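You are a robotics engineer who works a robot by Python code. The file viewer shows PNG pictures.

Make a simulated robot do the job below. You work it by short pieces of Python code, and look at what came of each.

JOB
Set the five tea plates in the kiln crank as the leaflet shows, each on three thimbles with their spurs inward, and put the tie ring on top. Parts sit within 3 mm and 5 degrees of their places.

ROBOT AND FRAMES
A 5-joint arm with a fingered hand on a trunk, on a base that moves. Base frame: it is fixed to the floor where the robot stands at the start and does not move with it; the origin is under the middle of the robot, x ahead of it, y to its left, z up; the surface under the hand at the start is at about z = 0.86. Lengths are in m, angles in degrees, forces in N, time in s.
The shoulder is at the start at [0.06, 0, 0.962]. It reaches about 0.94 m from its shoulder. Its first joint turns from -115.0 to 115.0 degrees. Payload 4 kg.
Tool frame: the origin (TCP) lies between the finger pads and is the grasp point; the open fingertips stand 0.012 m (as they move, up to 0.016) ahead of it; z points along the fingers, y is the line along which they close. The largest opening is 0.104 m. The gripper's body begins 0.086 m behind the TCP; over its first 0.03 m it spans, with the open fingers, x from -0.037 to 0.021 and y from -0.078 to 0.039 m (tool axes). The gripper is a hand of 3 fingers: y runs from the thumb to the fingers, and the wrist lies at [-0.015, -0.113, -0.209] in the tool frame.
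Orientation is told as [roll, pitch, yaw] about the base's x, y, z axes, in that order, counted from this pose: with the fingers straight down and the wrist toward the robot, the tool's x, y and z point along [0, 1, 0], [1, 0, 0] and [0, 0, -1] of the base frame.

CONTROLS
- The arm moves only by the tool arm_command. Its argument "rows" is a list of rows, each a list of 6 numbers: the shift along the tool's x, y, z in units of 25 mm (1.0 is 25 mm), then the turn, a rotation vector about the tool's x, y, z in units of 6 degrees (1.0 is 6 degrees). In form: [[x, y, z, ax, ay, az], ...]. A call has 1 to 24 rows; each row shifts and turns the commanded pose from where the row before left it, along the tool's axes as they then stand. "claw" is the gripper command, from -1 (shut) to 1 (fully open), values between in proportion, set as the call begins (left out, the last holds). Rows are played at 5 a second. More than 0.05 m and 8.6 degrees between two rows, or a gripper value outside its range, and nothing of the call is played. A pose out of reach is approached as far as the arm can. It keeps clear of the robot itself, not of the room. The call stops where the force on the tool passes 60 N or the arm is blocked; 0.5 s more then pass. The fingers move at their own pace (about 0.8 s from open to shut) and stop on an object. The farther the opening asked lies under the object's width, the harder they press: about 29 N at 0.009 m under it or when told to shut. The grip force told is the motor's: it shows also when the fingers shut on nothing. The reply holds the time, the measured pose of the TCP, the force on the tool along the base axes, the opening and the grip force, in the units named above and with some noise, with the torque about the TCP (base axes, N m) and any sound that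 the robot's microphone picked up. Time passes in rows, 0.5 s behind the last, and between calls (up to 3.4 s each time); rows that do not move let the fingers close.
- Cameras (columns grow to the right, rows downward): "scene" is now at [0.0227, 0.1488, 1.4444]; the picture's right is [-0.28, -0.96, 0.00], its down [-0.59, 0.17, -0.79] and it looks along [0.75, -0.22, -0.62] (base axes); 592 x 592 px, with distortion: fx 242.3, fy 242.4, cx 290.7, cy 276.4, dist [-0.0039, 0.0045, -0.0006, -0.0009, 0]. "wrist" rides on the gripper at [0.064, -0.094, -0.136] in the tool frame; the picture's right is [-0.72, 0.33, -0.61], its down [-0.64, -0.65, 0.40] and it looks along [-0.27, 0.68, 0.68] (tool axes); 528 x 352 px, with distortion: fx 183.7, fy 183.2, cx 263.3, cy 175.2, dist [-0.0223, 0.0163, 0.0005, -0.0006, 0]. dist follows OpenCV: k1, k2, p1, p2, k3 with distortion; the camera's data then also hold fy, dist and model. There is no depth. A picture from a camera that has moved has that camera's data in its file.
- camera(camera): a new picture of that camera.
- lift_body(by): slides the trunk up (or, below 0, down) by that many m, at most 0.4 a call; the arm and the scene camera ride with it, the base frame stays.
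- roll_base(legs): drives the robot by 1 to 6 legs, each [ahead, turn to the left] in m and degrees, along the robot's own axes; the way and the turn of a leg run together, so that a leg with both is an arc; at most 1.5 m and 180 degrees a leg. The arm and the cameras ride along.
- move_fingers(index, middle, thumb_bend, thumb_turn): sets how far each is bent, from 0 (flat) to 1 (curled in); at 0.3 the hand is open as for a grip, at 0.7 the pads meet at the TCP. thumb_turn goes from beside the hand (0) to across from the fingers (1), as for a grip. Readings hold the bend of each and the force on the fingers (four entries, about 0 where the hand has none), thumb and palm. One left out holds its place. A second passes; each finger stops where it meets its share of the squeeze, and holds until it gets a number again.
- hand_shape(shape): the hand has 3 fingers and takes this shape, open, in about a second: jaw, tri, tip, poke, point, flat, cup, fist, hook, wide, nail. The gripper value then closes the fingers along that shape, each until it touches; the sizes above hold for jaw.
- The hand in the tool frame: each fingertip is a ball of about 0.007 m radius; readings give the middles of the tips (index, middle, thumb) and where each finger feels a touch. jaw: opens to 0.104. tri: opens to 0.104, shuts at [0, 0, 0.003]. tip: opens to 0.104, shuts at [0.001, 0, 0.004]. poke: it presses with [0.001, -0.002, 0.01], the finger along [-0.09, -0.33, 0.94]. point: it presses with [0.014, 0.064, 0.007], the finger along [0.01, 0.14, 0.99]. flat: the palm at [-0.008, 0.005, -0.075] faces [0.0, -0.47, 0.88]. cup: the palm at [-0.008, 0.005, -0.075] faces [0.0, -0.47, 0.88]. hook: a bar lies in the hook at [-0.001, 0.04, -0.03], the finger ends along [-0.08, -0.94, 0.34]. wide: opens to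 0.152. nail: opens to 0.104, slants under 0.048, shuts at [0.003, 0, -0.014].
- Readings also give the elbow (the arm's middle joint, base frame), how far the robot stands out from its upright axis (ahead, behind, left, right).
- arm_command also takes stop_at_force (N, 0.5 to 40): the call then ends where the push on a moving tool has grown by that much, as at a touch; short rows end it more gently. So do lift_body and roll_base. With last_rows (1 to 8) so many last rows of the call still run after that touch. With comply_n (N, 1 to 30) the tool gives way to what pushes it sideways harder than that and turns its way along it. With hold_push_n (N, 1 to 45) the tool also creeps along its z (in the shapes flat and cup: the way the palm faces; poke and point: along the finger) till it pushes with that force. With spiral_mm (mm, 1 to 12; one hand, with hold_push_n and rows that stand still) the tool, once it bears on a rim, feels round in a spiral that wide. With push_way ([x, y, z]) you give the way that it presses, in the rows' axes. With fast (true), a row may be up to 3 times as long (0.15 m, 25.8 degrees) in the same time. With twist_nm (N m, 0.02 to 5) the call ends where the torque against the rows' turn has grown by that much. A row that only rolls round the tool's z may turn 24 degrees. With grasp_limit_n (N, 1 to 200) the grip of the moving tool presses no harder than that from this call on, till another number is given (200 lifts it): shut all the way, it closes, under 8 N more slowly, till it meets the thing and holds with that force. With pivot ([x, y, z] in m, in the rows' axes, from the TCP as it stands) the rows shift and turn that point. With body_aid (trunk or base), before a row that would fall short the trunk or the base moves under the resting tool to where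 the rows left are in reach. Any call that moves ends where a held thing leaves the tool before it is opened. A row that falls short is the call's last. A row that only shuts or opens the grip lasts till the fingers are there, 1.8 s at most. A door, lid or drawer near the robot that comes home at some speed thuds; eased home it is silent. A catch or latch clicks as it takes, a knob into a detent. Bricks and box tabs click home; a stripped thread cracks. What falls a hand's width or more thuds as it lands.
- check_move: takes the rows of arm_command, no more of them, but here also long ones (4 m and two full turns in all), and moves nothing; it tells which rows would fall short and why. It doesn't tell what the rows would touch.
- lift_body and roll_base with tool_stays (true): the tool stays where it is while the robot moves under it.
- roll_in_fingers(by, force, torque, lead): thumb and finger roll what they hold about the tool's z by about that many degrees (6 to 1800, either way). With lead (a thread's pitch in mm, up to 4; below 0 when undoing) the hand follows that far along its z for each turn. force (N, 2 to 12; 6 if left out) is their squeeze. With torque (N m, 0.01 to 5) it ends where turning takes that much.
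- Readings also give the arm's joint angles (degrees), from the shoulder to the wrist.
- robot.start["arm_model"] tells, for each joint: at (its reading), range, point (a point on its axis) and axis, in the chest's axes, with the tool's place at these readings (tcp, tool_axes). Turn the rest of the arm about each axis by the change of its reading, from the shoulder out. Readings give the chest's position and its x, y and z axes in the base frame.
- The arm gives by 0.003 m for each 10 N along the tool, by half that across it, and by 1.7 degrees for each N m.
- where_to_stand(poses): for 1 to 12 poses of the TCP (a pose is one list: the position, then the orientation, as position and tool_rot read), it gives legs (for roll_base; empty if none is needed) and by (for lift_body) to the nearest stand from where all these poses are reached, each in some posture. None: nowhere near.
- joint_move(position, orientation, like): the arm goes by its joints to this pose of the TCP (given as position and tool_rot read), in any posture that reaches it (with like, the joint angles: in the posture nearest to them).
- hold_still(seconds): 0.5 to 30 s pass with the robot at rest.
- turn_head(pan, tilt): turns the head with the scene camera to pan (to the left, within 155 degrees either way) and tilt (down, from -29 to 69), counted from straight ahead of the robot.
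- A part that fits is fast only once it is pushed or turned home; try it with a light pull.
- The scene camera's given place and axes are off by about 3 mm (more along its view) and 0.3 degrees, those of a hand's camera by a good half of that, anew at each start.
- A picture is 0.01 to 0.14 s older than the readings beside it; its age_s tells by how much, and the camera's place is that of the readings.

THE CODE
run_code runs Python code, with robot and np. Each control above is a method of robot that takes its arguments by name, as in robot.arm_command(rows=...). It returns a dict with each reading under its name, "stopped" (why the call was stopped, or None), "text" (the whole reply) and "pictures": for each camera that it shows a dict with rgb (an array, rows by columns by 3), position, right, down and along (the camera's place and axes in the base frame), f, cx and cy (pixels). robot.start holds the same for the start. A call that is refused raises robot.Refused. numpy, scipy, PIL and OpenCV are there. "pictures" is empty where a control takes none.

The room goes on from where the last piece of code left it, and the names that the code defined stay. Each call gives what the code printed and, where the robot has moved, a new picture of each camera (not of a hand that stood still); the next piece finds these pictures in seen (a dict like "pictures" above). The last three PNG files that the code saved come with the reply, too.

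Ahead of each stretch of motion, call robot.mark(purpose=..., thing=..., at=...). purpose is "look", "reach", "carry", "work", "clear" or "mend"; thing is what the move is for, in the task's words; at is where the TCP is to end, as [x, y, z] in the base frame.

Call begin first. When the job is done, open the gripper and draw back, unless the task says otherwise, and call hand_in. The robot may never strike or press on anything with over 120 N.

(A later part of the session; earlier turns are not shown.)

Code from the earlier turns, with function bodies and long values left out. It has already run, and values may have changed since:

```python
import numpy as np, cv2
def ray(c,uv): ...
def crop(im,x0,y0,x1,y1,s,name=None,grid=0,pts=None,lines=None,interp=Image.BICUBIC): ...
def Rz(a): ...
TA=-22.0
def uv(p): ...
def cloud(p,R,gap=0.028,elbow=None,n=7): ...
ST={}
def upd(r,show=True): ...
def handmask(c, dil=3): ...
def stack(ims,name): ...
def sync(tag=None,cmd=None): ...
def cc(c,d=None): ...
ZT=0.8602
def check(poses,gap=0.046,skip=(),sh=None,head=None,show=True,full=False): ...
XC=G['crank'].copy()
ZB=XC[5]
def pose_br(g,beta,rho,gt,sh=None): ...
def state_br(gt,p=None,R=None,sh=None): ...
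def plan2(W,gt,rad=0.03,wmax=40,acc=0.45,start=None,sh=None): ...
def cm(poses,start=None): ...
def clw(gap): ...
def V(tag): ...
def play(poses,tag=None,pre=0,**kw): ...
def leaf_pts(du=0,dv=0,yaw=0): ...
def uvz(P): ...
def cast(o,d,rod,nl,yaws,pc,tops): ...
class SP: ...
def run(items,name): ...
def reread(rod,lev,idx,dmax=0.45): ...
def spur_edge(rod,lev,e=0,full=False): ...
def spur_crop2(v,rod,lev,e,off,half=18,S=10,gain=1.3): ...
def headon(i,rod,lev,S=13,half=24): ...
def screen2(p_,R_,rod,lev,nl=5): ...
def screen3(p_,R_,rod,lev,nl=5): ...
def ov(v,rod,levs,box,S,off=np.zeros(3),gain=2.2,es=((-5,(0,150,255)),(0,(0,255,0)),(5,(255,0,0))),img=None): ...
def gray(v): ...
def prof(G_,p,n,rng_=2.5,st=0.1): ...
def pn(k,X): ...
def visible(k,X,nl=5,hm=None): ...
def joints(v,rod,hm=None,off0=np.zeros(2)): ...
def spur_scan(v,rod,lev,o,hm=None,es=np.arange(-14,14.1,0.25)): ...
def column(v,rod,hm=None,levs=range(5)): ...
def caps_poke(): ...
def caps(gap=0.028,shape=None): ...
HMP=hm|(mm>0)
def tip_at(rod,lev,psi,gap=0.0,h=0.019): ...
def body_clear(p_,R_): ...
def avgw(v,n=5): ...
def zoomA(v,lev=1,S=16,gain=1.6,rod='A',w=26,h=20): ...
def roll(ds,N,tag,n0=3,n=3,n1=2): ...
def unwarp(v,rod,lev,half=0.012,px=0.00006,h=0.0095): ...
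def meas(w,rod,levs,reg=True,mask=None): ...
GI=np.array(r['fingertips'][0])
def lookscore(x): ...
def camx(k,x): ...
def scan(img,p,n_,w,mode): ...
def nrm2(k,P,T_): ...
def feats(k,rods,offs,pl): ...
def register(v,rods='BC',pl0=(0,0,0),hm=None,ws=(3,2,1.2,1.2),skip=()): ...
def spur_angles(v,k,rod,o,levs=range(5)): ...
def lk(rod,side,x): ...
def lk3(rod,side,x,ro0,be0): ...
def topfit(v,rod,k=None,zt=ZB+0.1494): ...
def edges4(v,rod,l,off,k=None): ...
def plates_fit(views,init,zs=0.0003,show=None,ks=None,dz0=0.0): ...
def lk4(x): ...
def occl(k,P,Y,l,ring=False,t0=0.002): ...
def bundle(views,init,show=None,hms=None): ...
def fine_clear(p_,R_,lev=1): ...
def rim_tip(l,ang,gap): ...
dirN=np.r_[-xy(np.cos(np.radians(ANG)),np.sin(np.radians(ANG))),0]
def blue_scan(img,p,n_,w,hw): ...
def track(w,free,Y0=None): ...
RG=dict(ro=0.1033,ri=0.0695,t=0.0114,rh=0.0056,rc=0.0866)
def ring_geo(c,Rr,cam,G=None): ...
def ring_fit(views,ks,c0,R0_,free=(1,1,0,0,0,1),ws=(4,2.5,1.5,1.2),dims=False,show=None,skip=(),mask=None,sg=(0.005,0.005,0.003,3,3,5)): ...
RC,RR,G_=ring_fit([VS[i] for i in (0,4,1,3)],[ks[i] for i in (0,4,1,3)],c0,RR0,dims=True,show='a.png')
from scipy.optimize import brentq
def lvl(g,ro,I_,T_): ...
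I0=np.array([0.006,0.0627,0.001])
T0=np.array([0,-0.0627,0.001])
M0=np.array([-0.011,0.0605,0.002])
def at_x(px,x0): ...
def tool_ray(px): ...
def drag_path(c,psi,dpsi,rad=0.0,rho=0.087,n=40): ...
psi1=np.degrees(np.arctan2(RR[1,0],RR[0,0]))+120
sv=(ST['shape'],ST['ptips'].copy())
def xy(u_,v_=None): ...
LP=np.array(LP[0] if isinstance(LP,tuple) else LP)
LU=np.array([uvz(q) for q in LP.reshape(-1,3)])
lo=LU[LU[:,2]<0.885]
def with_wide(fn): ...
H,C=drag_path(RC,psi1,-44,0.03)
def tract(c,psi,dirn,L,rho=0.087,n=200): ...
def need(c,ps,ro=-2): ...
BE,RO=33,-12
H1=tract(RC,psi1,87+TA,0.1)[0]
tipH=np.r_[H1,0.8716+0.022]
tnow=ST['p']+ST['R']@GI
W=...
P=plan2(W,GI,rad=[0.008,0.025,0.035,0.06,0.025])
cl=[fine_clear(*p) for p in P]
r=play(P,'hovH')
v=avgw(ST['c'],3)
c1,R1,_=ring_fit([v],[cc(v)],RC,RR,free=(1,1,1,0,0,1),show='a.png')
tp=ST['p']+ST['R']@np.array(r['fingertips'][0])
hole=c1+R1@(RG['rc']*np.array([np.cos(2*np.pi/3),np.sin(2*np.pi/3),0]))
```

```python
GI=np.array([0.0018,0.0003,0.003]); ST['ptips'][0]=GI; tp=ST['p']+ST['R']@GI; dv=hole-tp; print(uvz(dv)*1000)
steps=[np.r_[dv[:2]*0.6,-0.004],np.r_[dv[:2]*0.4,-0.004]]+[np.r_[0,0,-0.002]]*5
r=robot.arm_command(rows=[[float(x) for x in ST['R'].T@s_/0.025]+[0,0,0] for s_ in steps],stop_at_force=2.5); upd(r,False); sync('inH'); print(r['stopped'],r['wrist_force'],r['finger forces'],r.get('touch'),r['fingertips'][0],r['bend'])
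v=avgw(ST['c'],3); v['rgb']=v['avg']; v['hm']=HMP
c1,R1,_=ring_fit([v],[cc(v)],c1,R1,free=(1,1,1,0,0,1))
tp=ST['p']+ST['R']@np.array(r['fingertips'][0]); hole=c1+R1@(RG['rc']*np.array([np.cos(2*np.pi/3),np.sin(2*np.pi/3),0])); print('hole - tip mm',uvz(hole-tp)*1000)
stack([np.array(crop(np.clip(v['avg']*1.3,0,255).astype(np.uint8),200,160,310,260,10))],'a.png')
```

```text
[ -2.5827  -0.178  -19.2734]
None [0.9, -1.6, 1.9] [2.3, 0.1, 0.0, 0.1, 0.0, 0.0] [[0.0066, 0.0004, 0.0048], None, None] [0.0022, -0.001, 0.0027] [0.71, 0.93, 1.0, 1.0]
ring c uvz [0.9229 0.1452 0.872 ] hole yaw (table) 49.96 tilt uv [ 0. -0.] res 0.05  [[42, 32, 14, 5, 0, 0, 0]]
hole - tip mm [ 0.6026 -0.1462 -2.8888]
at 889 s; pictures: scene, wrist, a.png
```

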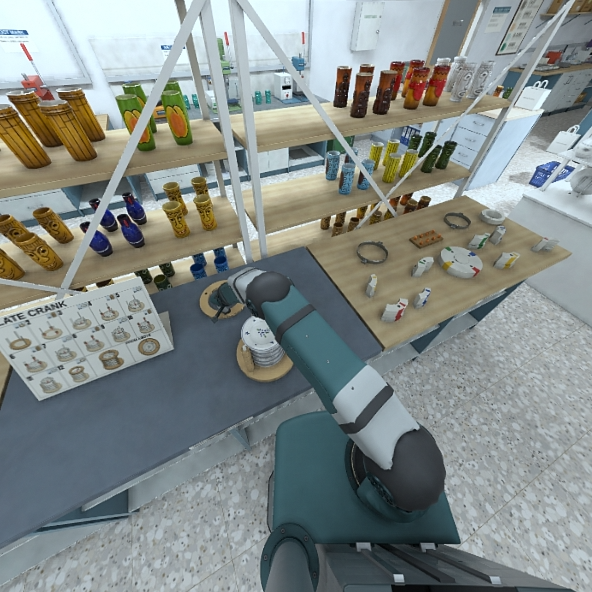

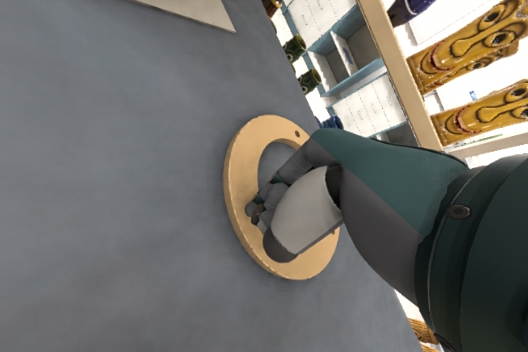

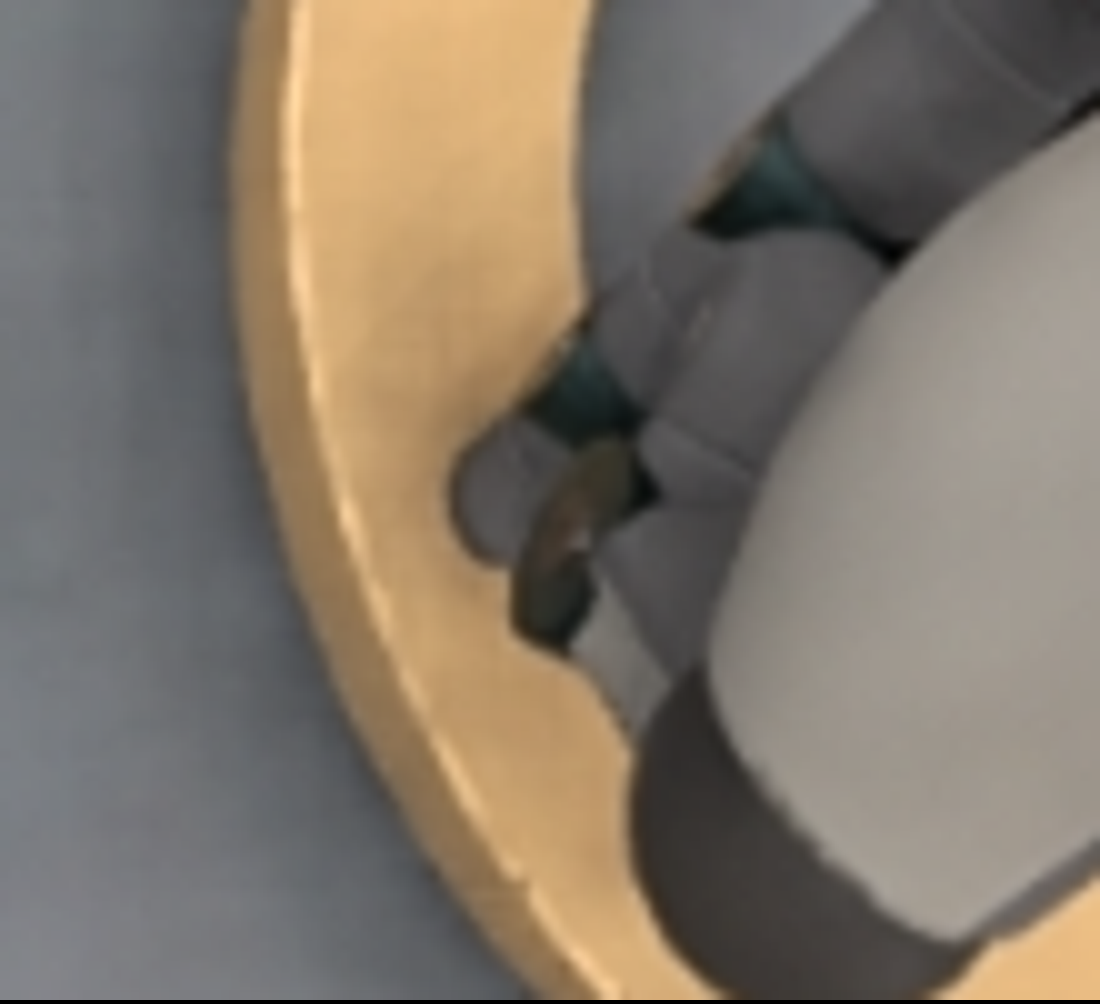

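```python
tp=ST['p']+ST['R']@GI; dD=np.r_[xy(np.cos(np.radians(87)),np.sin(np.radians(87))),0]; s0=state_br(GI); print(s0)
P=plan2([[*(tp+dD*0.112),s0[3],s0[4],0.07]],GI,acc=0.2); check(P,skip=('ring','table')); cm(P)
robot.mark(purpose='work',thing='tie ring: turn it on the bench so its holes match the rods',at=[float(x) for x in P[-1][0]+dD*0.032])
r=play(P,'drag1',hold_push_n=2.5,push_way=[float(x) for x in ST['R'].T@np.array([0,0,-1.])]); print(r['finger forces'],r.get('touch'),r['fingertips'][0],r['bend'])
v=avgw(ST['c'],3); v['rgb']=v['avg']; v['hm']=HMP
h,h2,c2,ps=tract(c1,psi1-0.3,87+TA,0.11); print('expected',uv(c2),ps-120-TA)
c2,R2,_=ring_fit([v],[cc(v)],np.r_[c2,0.872],Rz(ps-120),free=(1,1,1,0,0,1),ws=(8,5,3,2,1.2),show='a.png')
```

```text
[  0.8375  -0.1652   0.8745  32.8457 -11.7896]
10 rows; joint margins [ 64.  78.  52.  99. 160.] | clear: rodA 30(fore@0) sA 39(wrist@0) pl 53(fore@0) leaf 65(palm@9) rodC 86(fore@9)
every row is in reach
fingertips at the last pose, as now bent (base frame): [[0.883, -0.063, 0.876], [0.885, -0.069, 0.926], [0.883, -0.055, 0.918]]
t 891.3 F [-0.2, -1.6, 3.1] gap 0.0 0.1  {'stops so far': 1}
  err mm [-0.1 -0.1  1.7] deg [-0.    0.03  0.09]
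[4.1, 0.0, 0.1, 0.1, 0.0, 0.0] [[0.0059, 0.0016, 0.0065], None, None] [0.002, 0.0, 0.0026] [0.71, 0.93, 1.0, 1.0]
expected [0.9071 0.2114] 17.33114784133494
ring c uvz [0.9104 0.2103 0.8717] hole yaw (table) 16.8 tilt uv [-0. -0.] res 0.11  [[32, 8, 17, 3, 0, 2, 18]]
at 891 s; pictures: scene, wrist, a.png
```

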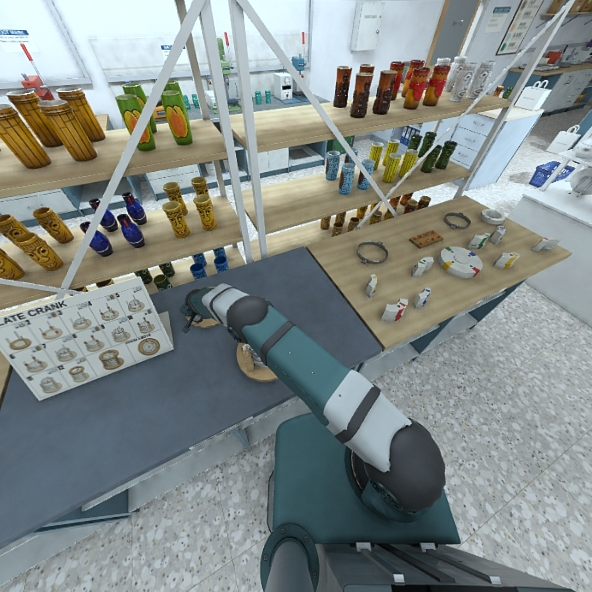

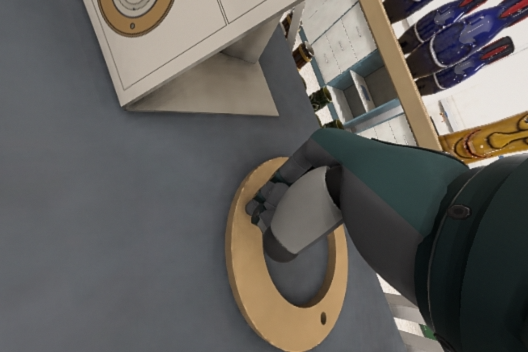

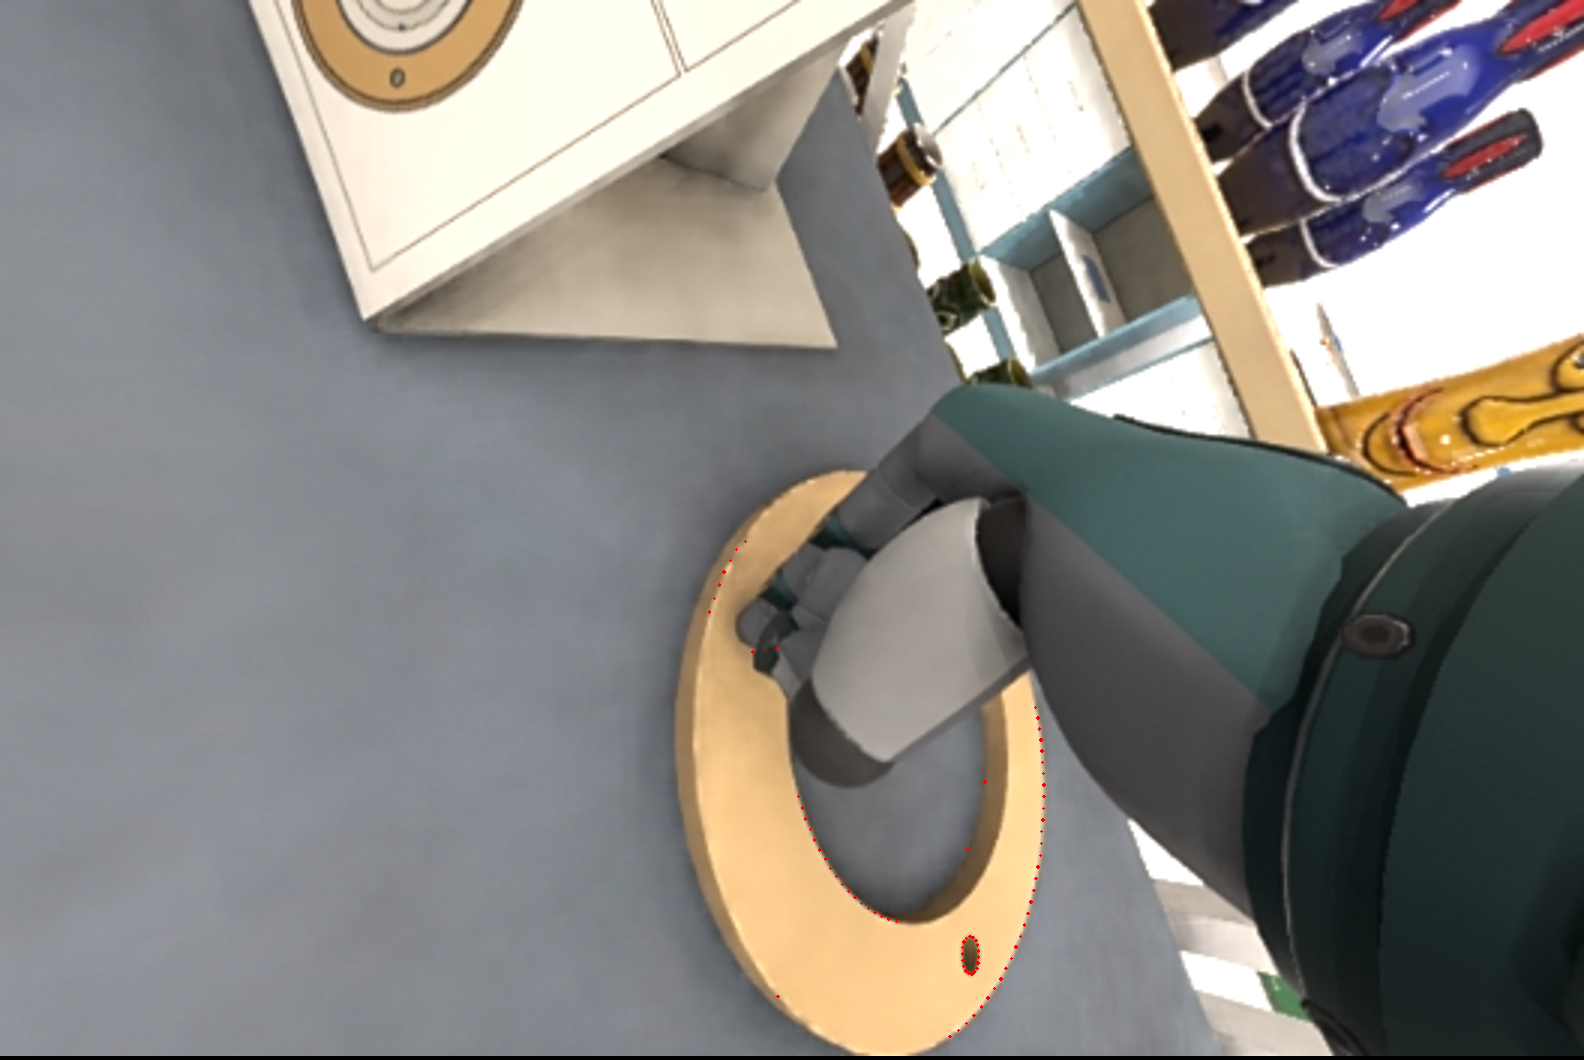

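```python
ps2=np.degrees(np.arctan2(R2[1,0],R2[0,0]))+120; dn=89
L=brentq(lambda L:need(*tract(c2,ps2,dn+TA,L)[2:]),0.005,0.1); h,h2,c3,ps=tract(c2,ps2,dn+TA,L); print(L,uv(h2),uv(c3),ps-120-TA)
tp=ST['p']+ST['R']@GI; dD=np.r_[xy(np.cos(np.radians(dn)),np.sin(np.radians(dn))),0]; s0=state_br(GI)
P=plan2([[*(tp+dD*L),s0[3],s0[4],0.05]],GI,acc=0.2); check(P,skip=('ring','table'))
r=play(P,'drag2',hold_push_n=2.5,push_way=[float(x) for x in ST['R'].T@np.array([0,0,-1.])]); print(r['finger forces'],r.get('touch'),r['fingertips'][0],r['bend'])
v=avgw(ST['c'],3); v['rgb']=v['avg']; v['hm']=HMP
c3,R3,_=ring_fit([v],[cc(v)],np.r_[c3,0.872],Rz(ps-120),free=(1,1,1,0,0,1),ws=(6,4,3,2,1.2,1.2),show='a.png')
print('yaw error at the crank',need(c3,np.degrees(np.arctan2(R3[1,0],R3[0,0]))))
```

```text
0.0337671869261704 [0.8479 0.3033] [0.9025 0.2361] 9.099457649061321
5 rows; joint margins [ 62.  75.  44.  95. 160.] | clear: leaf 34(palm@4) rodC 86(fore@4) pl 92(fore@0) rodA 100(fore@0) sC 102(fore@4)
t 892.9 F [0.2, -1.0, 2.3] gap 0.0 0.0  {'stops so far': 1}
  err mm [ 0.2 -0.6 -0.7] deg [ 0.05  0.07 -0.03]
[1.9, 0.0, 0.0, 0.1, 0.1, 0.1] [[0.0064, -0.0025, 0.0067], None, None] [0.0035, -0.0051, 0.0009] [0.73, 0.93, 1.0, 1.0]
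ring c uvz [0.8978 0.2343 0.8725] hole yaw (table) 9.98 tilt uv [ 0. -0.] res 0.09  [[27, 28, 23, 5, 0, 7, 7]]
yaw error at the crank 0.8670856341791477
at 893 s; pictures: scene, wrist, a.png
```

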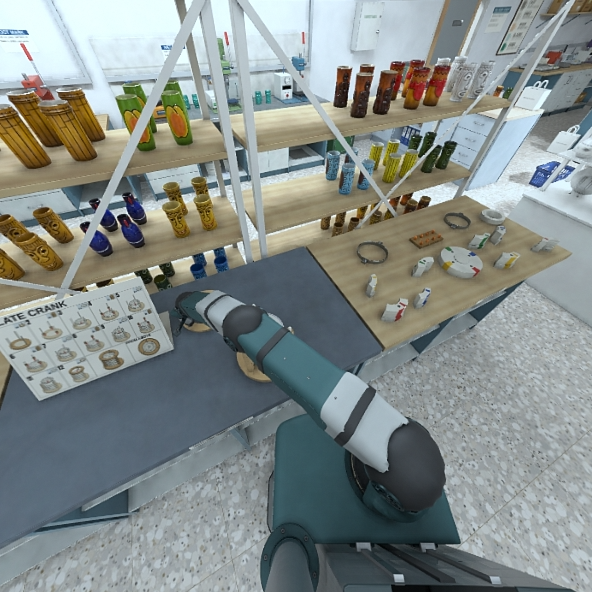

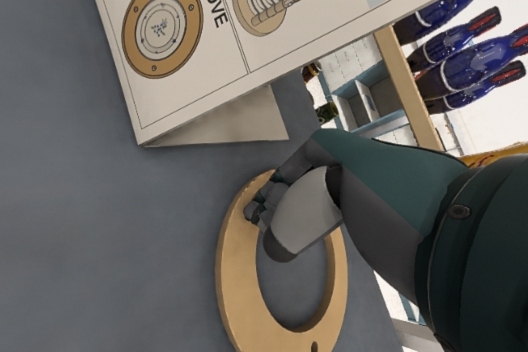

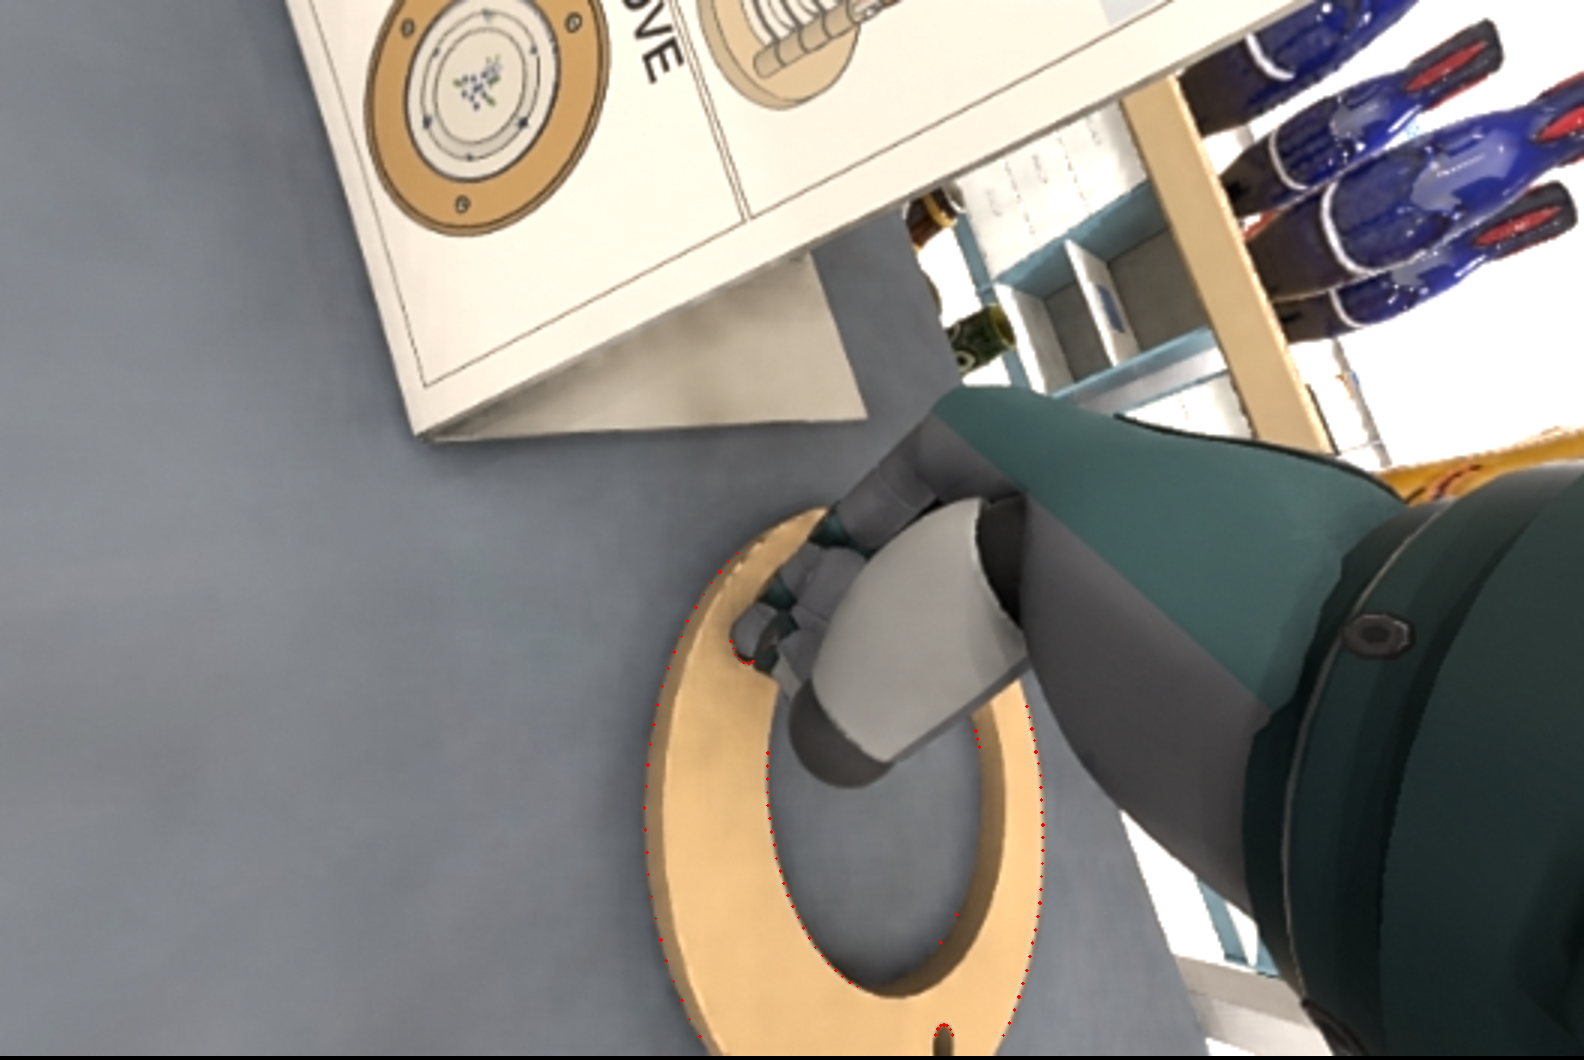

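```python
GC=np.array([-0.00125,0,0.001]); pG,RGp=pose_br(np.r_[c3[:2],ZT+0.008],37.0,0,GC)[:2]; print('y axis z',RGp[2,1],'x axis z',RGp[2,0])
tp=ST['p']+ST['R']@GC; s0=state_br(GC)
W=[[*(tp+[0,0,0.03]),s0[3],s0[4],0.08],[*c3[:2],ZT+0.008+0.045,37.0,0,0.15]]
P=plan2(W,GC,rad=0.018); check(P[1:]); with_wide(lambda:check(P[-1:])); cm(P)
robot.mark(purpose='reach',thing='tie ring',at=[float(x) for x in pG])
r=play(P,'hovR0')
r=robot.hand_shape(shape='wide'); upd(r,False); ST['shape']='wide'; ST['ptips']=np.array(r['fingertips']); sync('hovR'); print(r['fingertips'],r['bend'])
v=avgw(ST['c'],3); v['rgb']=v['avg']; v['hm']=handmask(v,3)
c4,R4,_=ring_fit([v],[cc(v)],c3,R3,free=(1,1,1,0,0,1),ws=(5,3,2,1.2,1.2),show='a.png')
print('yaw error at the crank',need(c4,np.degrees(np.arctan2(R4[1,0],R4[0,0]))))
```

```text
y axis z 0.0 x axis z 0.0
6 rows; joint margins [ 62.  77.  46.  94. 160.] | clear: table 29(itip@0) leaf 30(palm@0) ring 32(itip@4) rodA 85(fore@5) sA 98(fore@5)
1 rows; joint margins [ 69.  77.  46.  97. 172.] | clear: ring 32(ftip@0) table 44(ftip@0) rodA 85(fore@0) sA 98(fore@0) pl 102(fore@0)
every row is in reach
fingertips at the last pose, as now bent (base frame): [[0.915, -0.113, 0.915], [0.915, -0.125, 0.962], [0.917, -0.11, 0.956]]
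t 895.0 F [-0.5, -0.3, 0.3] gap 0.0 0.1  {'stops so far': 1}
  err mm [0.8 1.6 0.1] deg [0.11 0.03 0.01]
[[0.006, 0.0809, -0.0135], [-0.0107, 0.0808, -0.0126], [-0.0008, -0.0795, -0.0098]] [0.15, 0.17, 0.0, 1.0]
ring c uvz [0.8972 0.2347 0.8717] hole yaw (table) 9.81 tilt uv [ 0. -0.] res 0.1  [[66, 0, 30, 34, 18, 18, 0]]
yaw error at the crank 0.6683399590080157
at 896 s; pictures: scene, wrist, a.png
```

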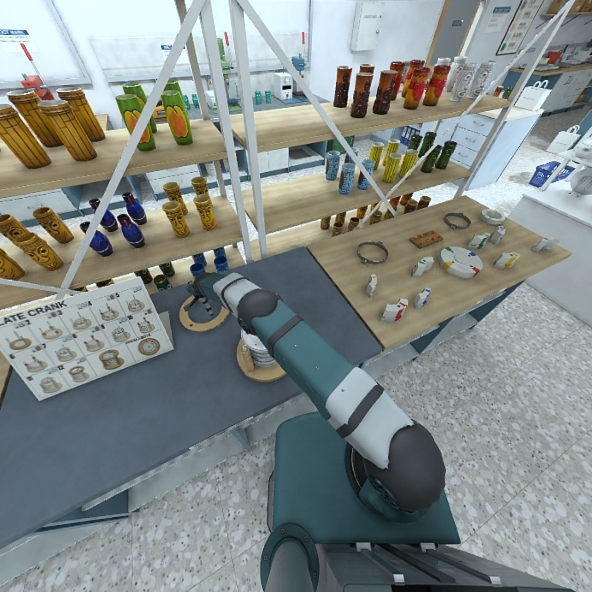

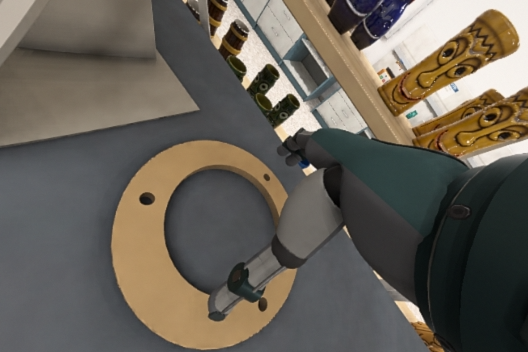

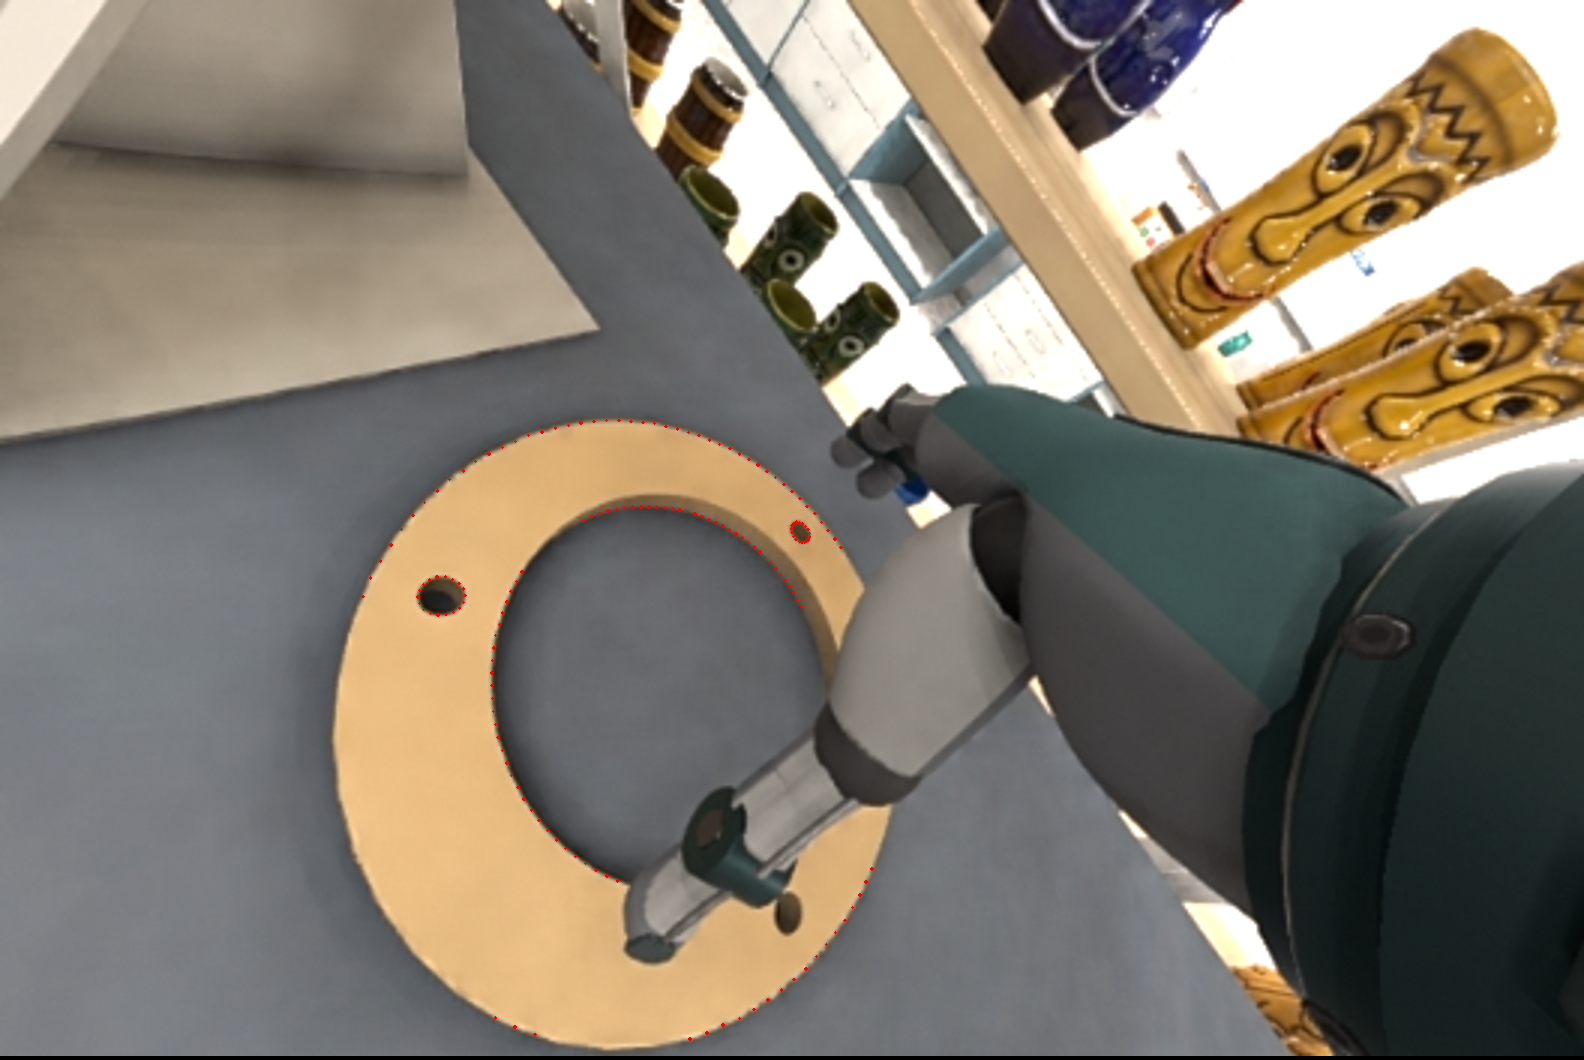

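```python
dz=c4[2]-0.8716; gfin=np.r_[c4[:2],ZT+dz+0.007]; GE=np.array([-0.00125,0,0.003])
pE,RE=pose_br(gfin,37.0,0,GE)[:2]; print((pE-ST['p'])*1000)
P=[(pE+[0,0,h_],RE) for h_ in (0.034,0.024,0.016,0.010,0.005,0.002,0.0,-0.0015,-0.003)]
r=play(P,'inR',claw=clw(0.102),stop_at_force=3); print(r['fingertips'],r['bend'],r['finger forces'],r.get('touch')); ST['ptips']=np.array(r['fingertips'])
v=avgw(ST['c'],3); v['rgb']=v['avg']; v['hm']=handmask(v,3)
c5,R5,_=ring_fit([v],[cc(v)],c4,R4,free=(1,1,1,0,0,1),ws=(4,2,1.2,1.2),show='a.png')
def tips_in_ring(v,c,Rr):
    for nm,t_ in zip(('index','middle','thumb'),v['tips']):
        q=Rr.T@(v['p']+v['R']@np.array(t_)-c); print(nm,'r',round(np.hypot(*q[:2])*1000,1),'ang',round(np.degrees(np.arctan2(q[1],q[0])),1),'below top',round(-q[2]*1000,1),end=' | ')
    print()
tips_in_ring(v,c5,R5)
```

```text
[ -0.8512  -0.9066 -43.5404]
t 898.9 F [-0.9, 0.4, 0.7] gap 0.097 0.1 STOP stopped in row 9: the force on the tool changed by as much as was aske {'stops so far': 1}
  err mm [ 0.2 -0.   3.2] deg [-0.01 -0.3  -0.02]
[[0.0059, 0.0545, 0.0033], [-0.0104, 0.0588, 0.0038], [0.0002, -0.0583, 0.0019]] [0.32, 0.31, 0.34, 0.98] [0.1, 1.0, 0.1, 0.0, 0.0, 0.0] [None, [-0.0085, 0.0609, 0.0126], None]
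ring c uvz [0.8971 0.2347 0.8715] hole yaw (table) 9.84 tilt uv [0. 0.] res 0.1  [[57, 0, 29, 23, 0, 18, 18]]
index r 54.9 ang 14.9 below top 4.1 | middle r 59.7 ang -1.3 below top 4.5 | thumb r 58.3 ang -172.6 below top 3.5 |
at 899 s; pictures: scene, wrist, a.png
```

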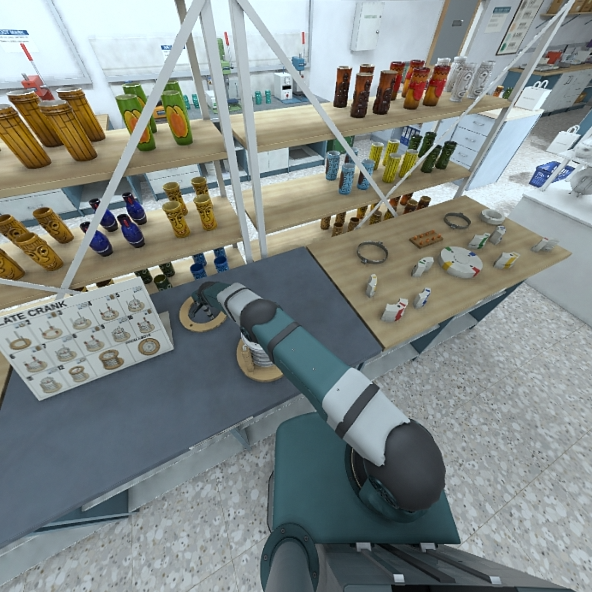

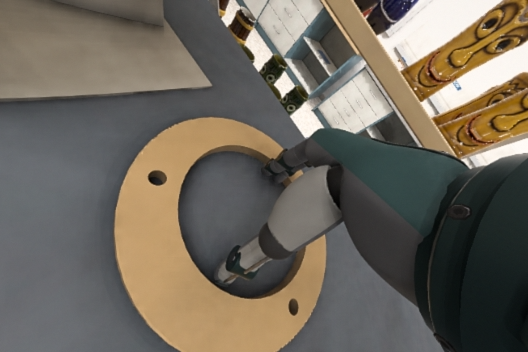

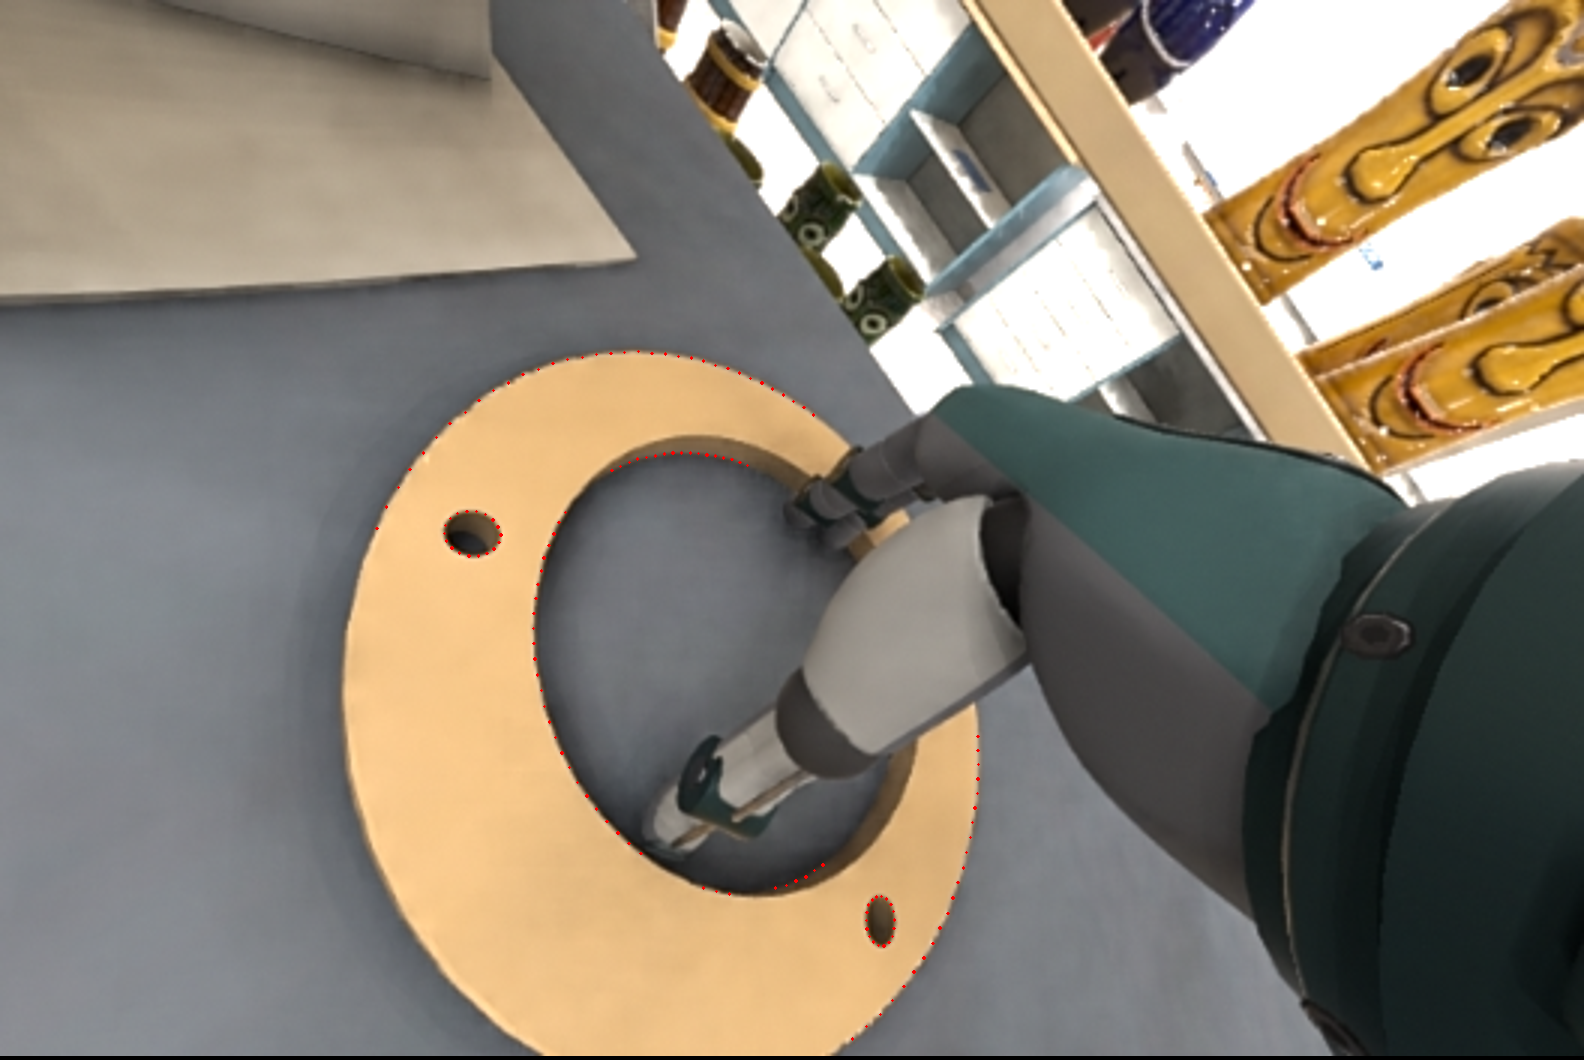

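```python
dn_=[float(x) for x in ST['R'].T@np.array([0,0,-0.00075])/0.025]+[0,0,0]
r=robot.arm_command(rows=[dn_,dn_,[0]*6,[0]*6],claw=clw(0.128),grasp_limit_n=200); upd(r,False); sync('gripR'); print(r['stopped'],'F',r.get('mean force'),'gap',r['finger_gap'],r['grip_force'],r['fingertips'],r['bend'],r['finger forces'],r.get('touch')); ST['ptips']=np.array(r['fingertips'])
v=avgw(ST['c'],3); v['rgb']=v['avg']; v['hm']=handmask(v,3)
c6,R6,_=ring_fit([v],[cc(v)],c5,R5,free=(1,1,1,1,1,1),ws=(4,2,1.2,1.2),show='a.png'); tips_in_ring(v,c6,R6)
```

```text
None F [-0.22, -0.2, 0.11] gap 0.1137 0.0 [[0.0053, 0.0638, -0.0027], [-0.0123, 0.0665, -0.0027], [-0.0033, -0.0605, -0.0016]] [0.28, 0.27, 0.21, 0.86] [11.2, 7.9, 0.0, 0.0, 19.6, 0.1] [[0.0093, 0.0717, -0.0019], [-0.0167, 0.0729, -0.0013], [-0.0018, -0.0692, 0.002]]
ring c uvz [0.9044 0.2346 0.8726] hole yaw (table) 5.15 tilt uv [-0.7  -0.17] res 0.07  [[59, 0, 14, 21, 0, 0, 3]]
index r 56.7 ang 22.9 below top -0.7 | middle r 59.0 ang 5.4 below top -0.6 | thumb r 68.5 ang -168.3 below top 0.8 |
at 906 s; pictures: scene, wrist, a.png
```

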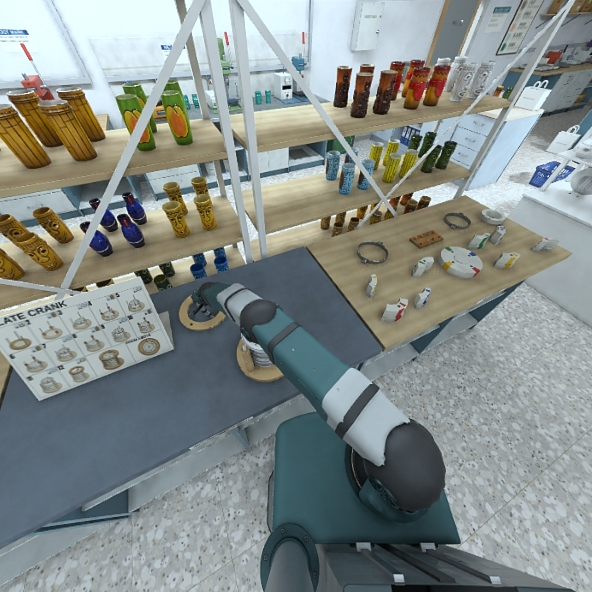

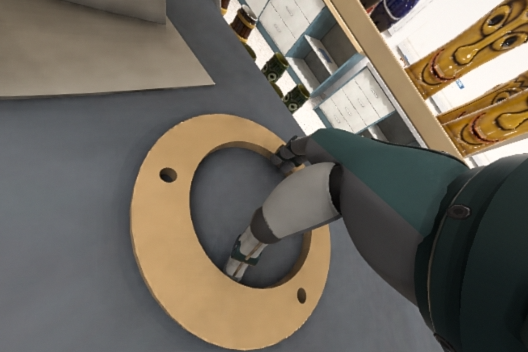

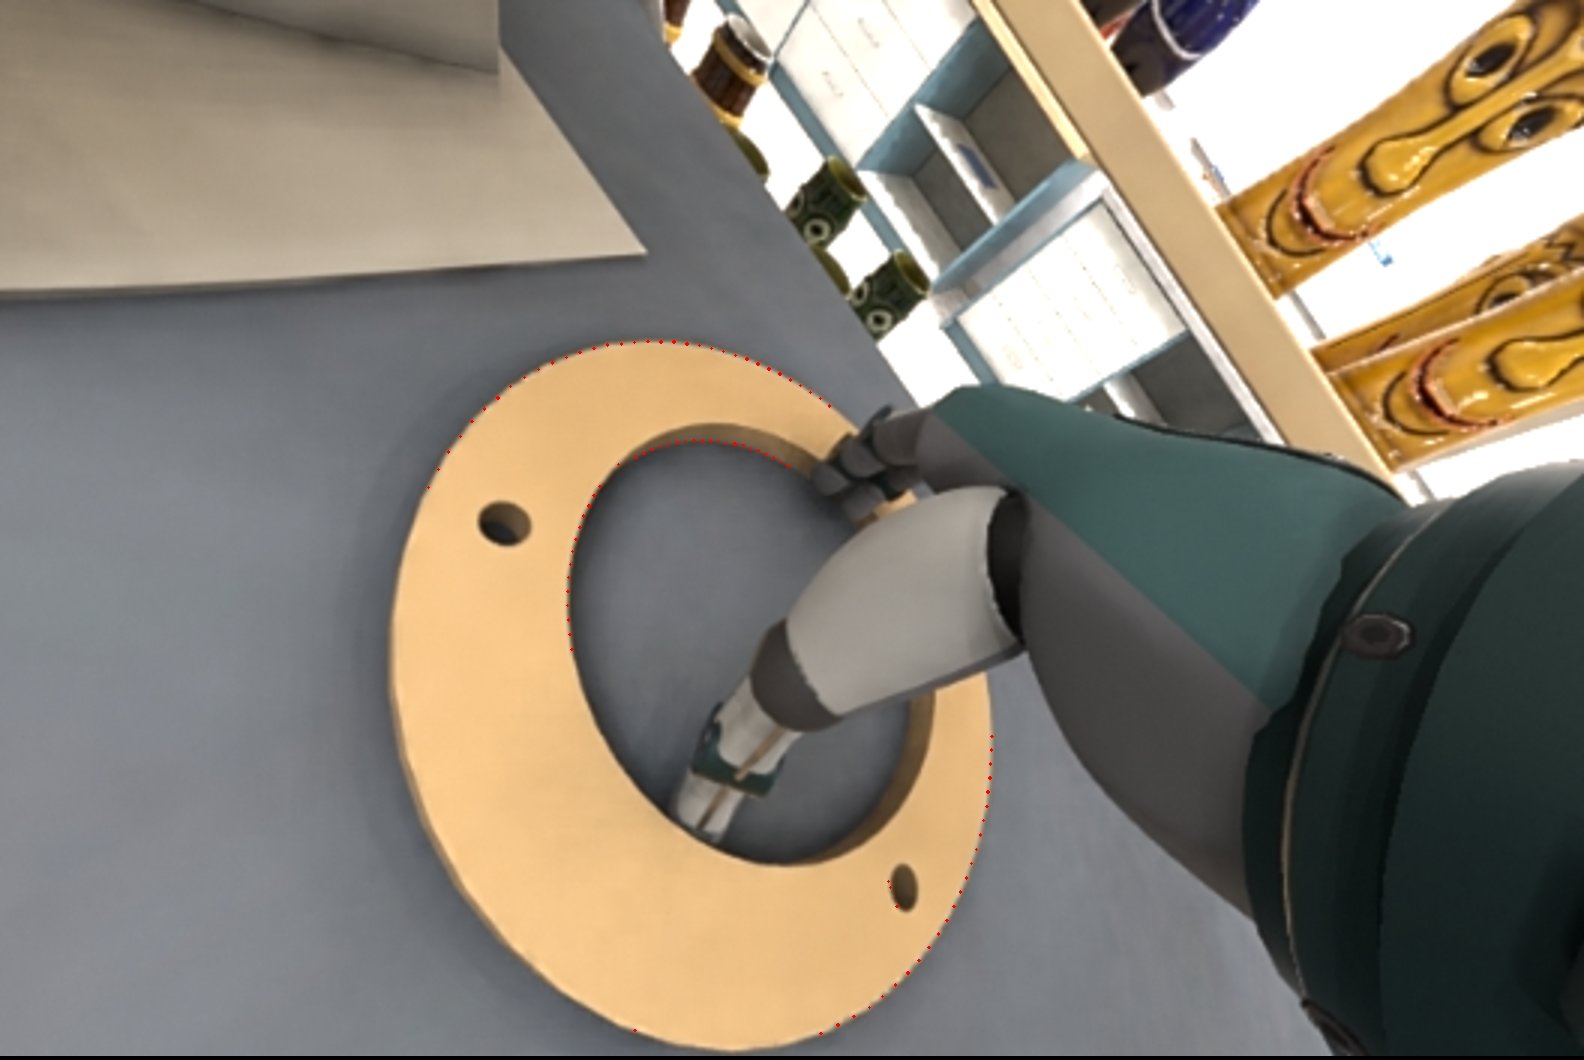

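```python
def hole_guess(v,pxs,z):
    k=cc(v); D=np.array(ray(k,np.array(pxs,float))).reshape(-1,3); cam=np.array(k['position']); return cam+D*((z-cam[2])/D[:,2])[:,None]
def ring_from_holes(v,pxC,pxB,z):
    Hc,Hb=hole_guess(v,[pxC,pxB],z); d=(Hc-Hb)[:2]; yaw=np.degrees(np.arctan2(d[1],d[0]))-90; c=np.r_[(Hc+Hb)[:2]/2+RG['rc']/2*np.array([np.cos(np.radians(yaw)),np.sin(np.radians(yaw))]),z]; print('holes apart',np.linalg.norm(d).round(4),'of',round(RG['rc']*3**.5,4)); return c,Rz(yaw)
cg,Rg=ring_from_holes(v,(505/3-0.5,523/3-0.5),(903/3-0.5,887/3-0.5),0.8716)
c6,R6,_=ring_fit([v],[cc(v)],cg,Rg,free=(1,1,1,1,1,1),ws=(4,2,1.2,1.2),show='a.png'); tips_in_ring(v,c6,R6)
r=ST['r']; 
for t_ in r['touch']: q=R6.T@(v['p']+v['R']@np.array(t_)-c6); print('touch r',round(np.hypot(*q[:2])*1000,1),'below top',round(-q[2]*1000,1))
print('pose',V('inR')['p'],v['p'],V('inR')['log']['position'],r['position'],V('inR')['log']['tool_rot'],r['tool_rot'],V('inR')['log']['chest position'],r['chest position'])
print('yaw error at the crank',need(c6,np.degrees(np.arctan2(R6[1,0],R6[0,0]))))
stack([np.array(crop(np.clip(v['avg']*1.8,0,255).astype(np.uint8),250,125,330,185,12)),np.array(crop(np.clip(v['avg']*1.8,0,255).astype(np.uint8),200,230,280,295,12))],'b.png')
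```

```text
holes apart 0.1505 of 0.15
ring c uvz [0.9045 0.2347 0.8727] hole yaw (table) 11.64 tilt uv [-0.54 -0.1 ] res 0.1  [[60, 6, 24, 20, 0, 18, 18]]
index r 56.5 ang 16.4 below top -0.8 | middle r 58.8 ang -1.2 below top -0.8 | thumb r 68.7 ang -174.7 below top 1.1 | 
touch r 65.0 below top -0.1
touch r 65.9 below top 0.6
touch r 77.4 below top 4.7
pose [ 0.9198 -0.1179  0.8704] [ 0.9188 -0.1161  0.8703] [0.9198, -0.1179, 0.8704] [0.9188, -0.1161, 0.8703] [0.0, -0.4, -4.0] [0.2, -0.9, -4.0] [0.1166, -0.0356, 1.2618] [0.1166, -0.0357, 1.2618]
yaw error at the crank 2.6785997686168983
at 906 s; pictures: a.png, b.png
```

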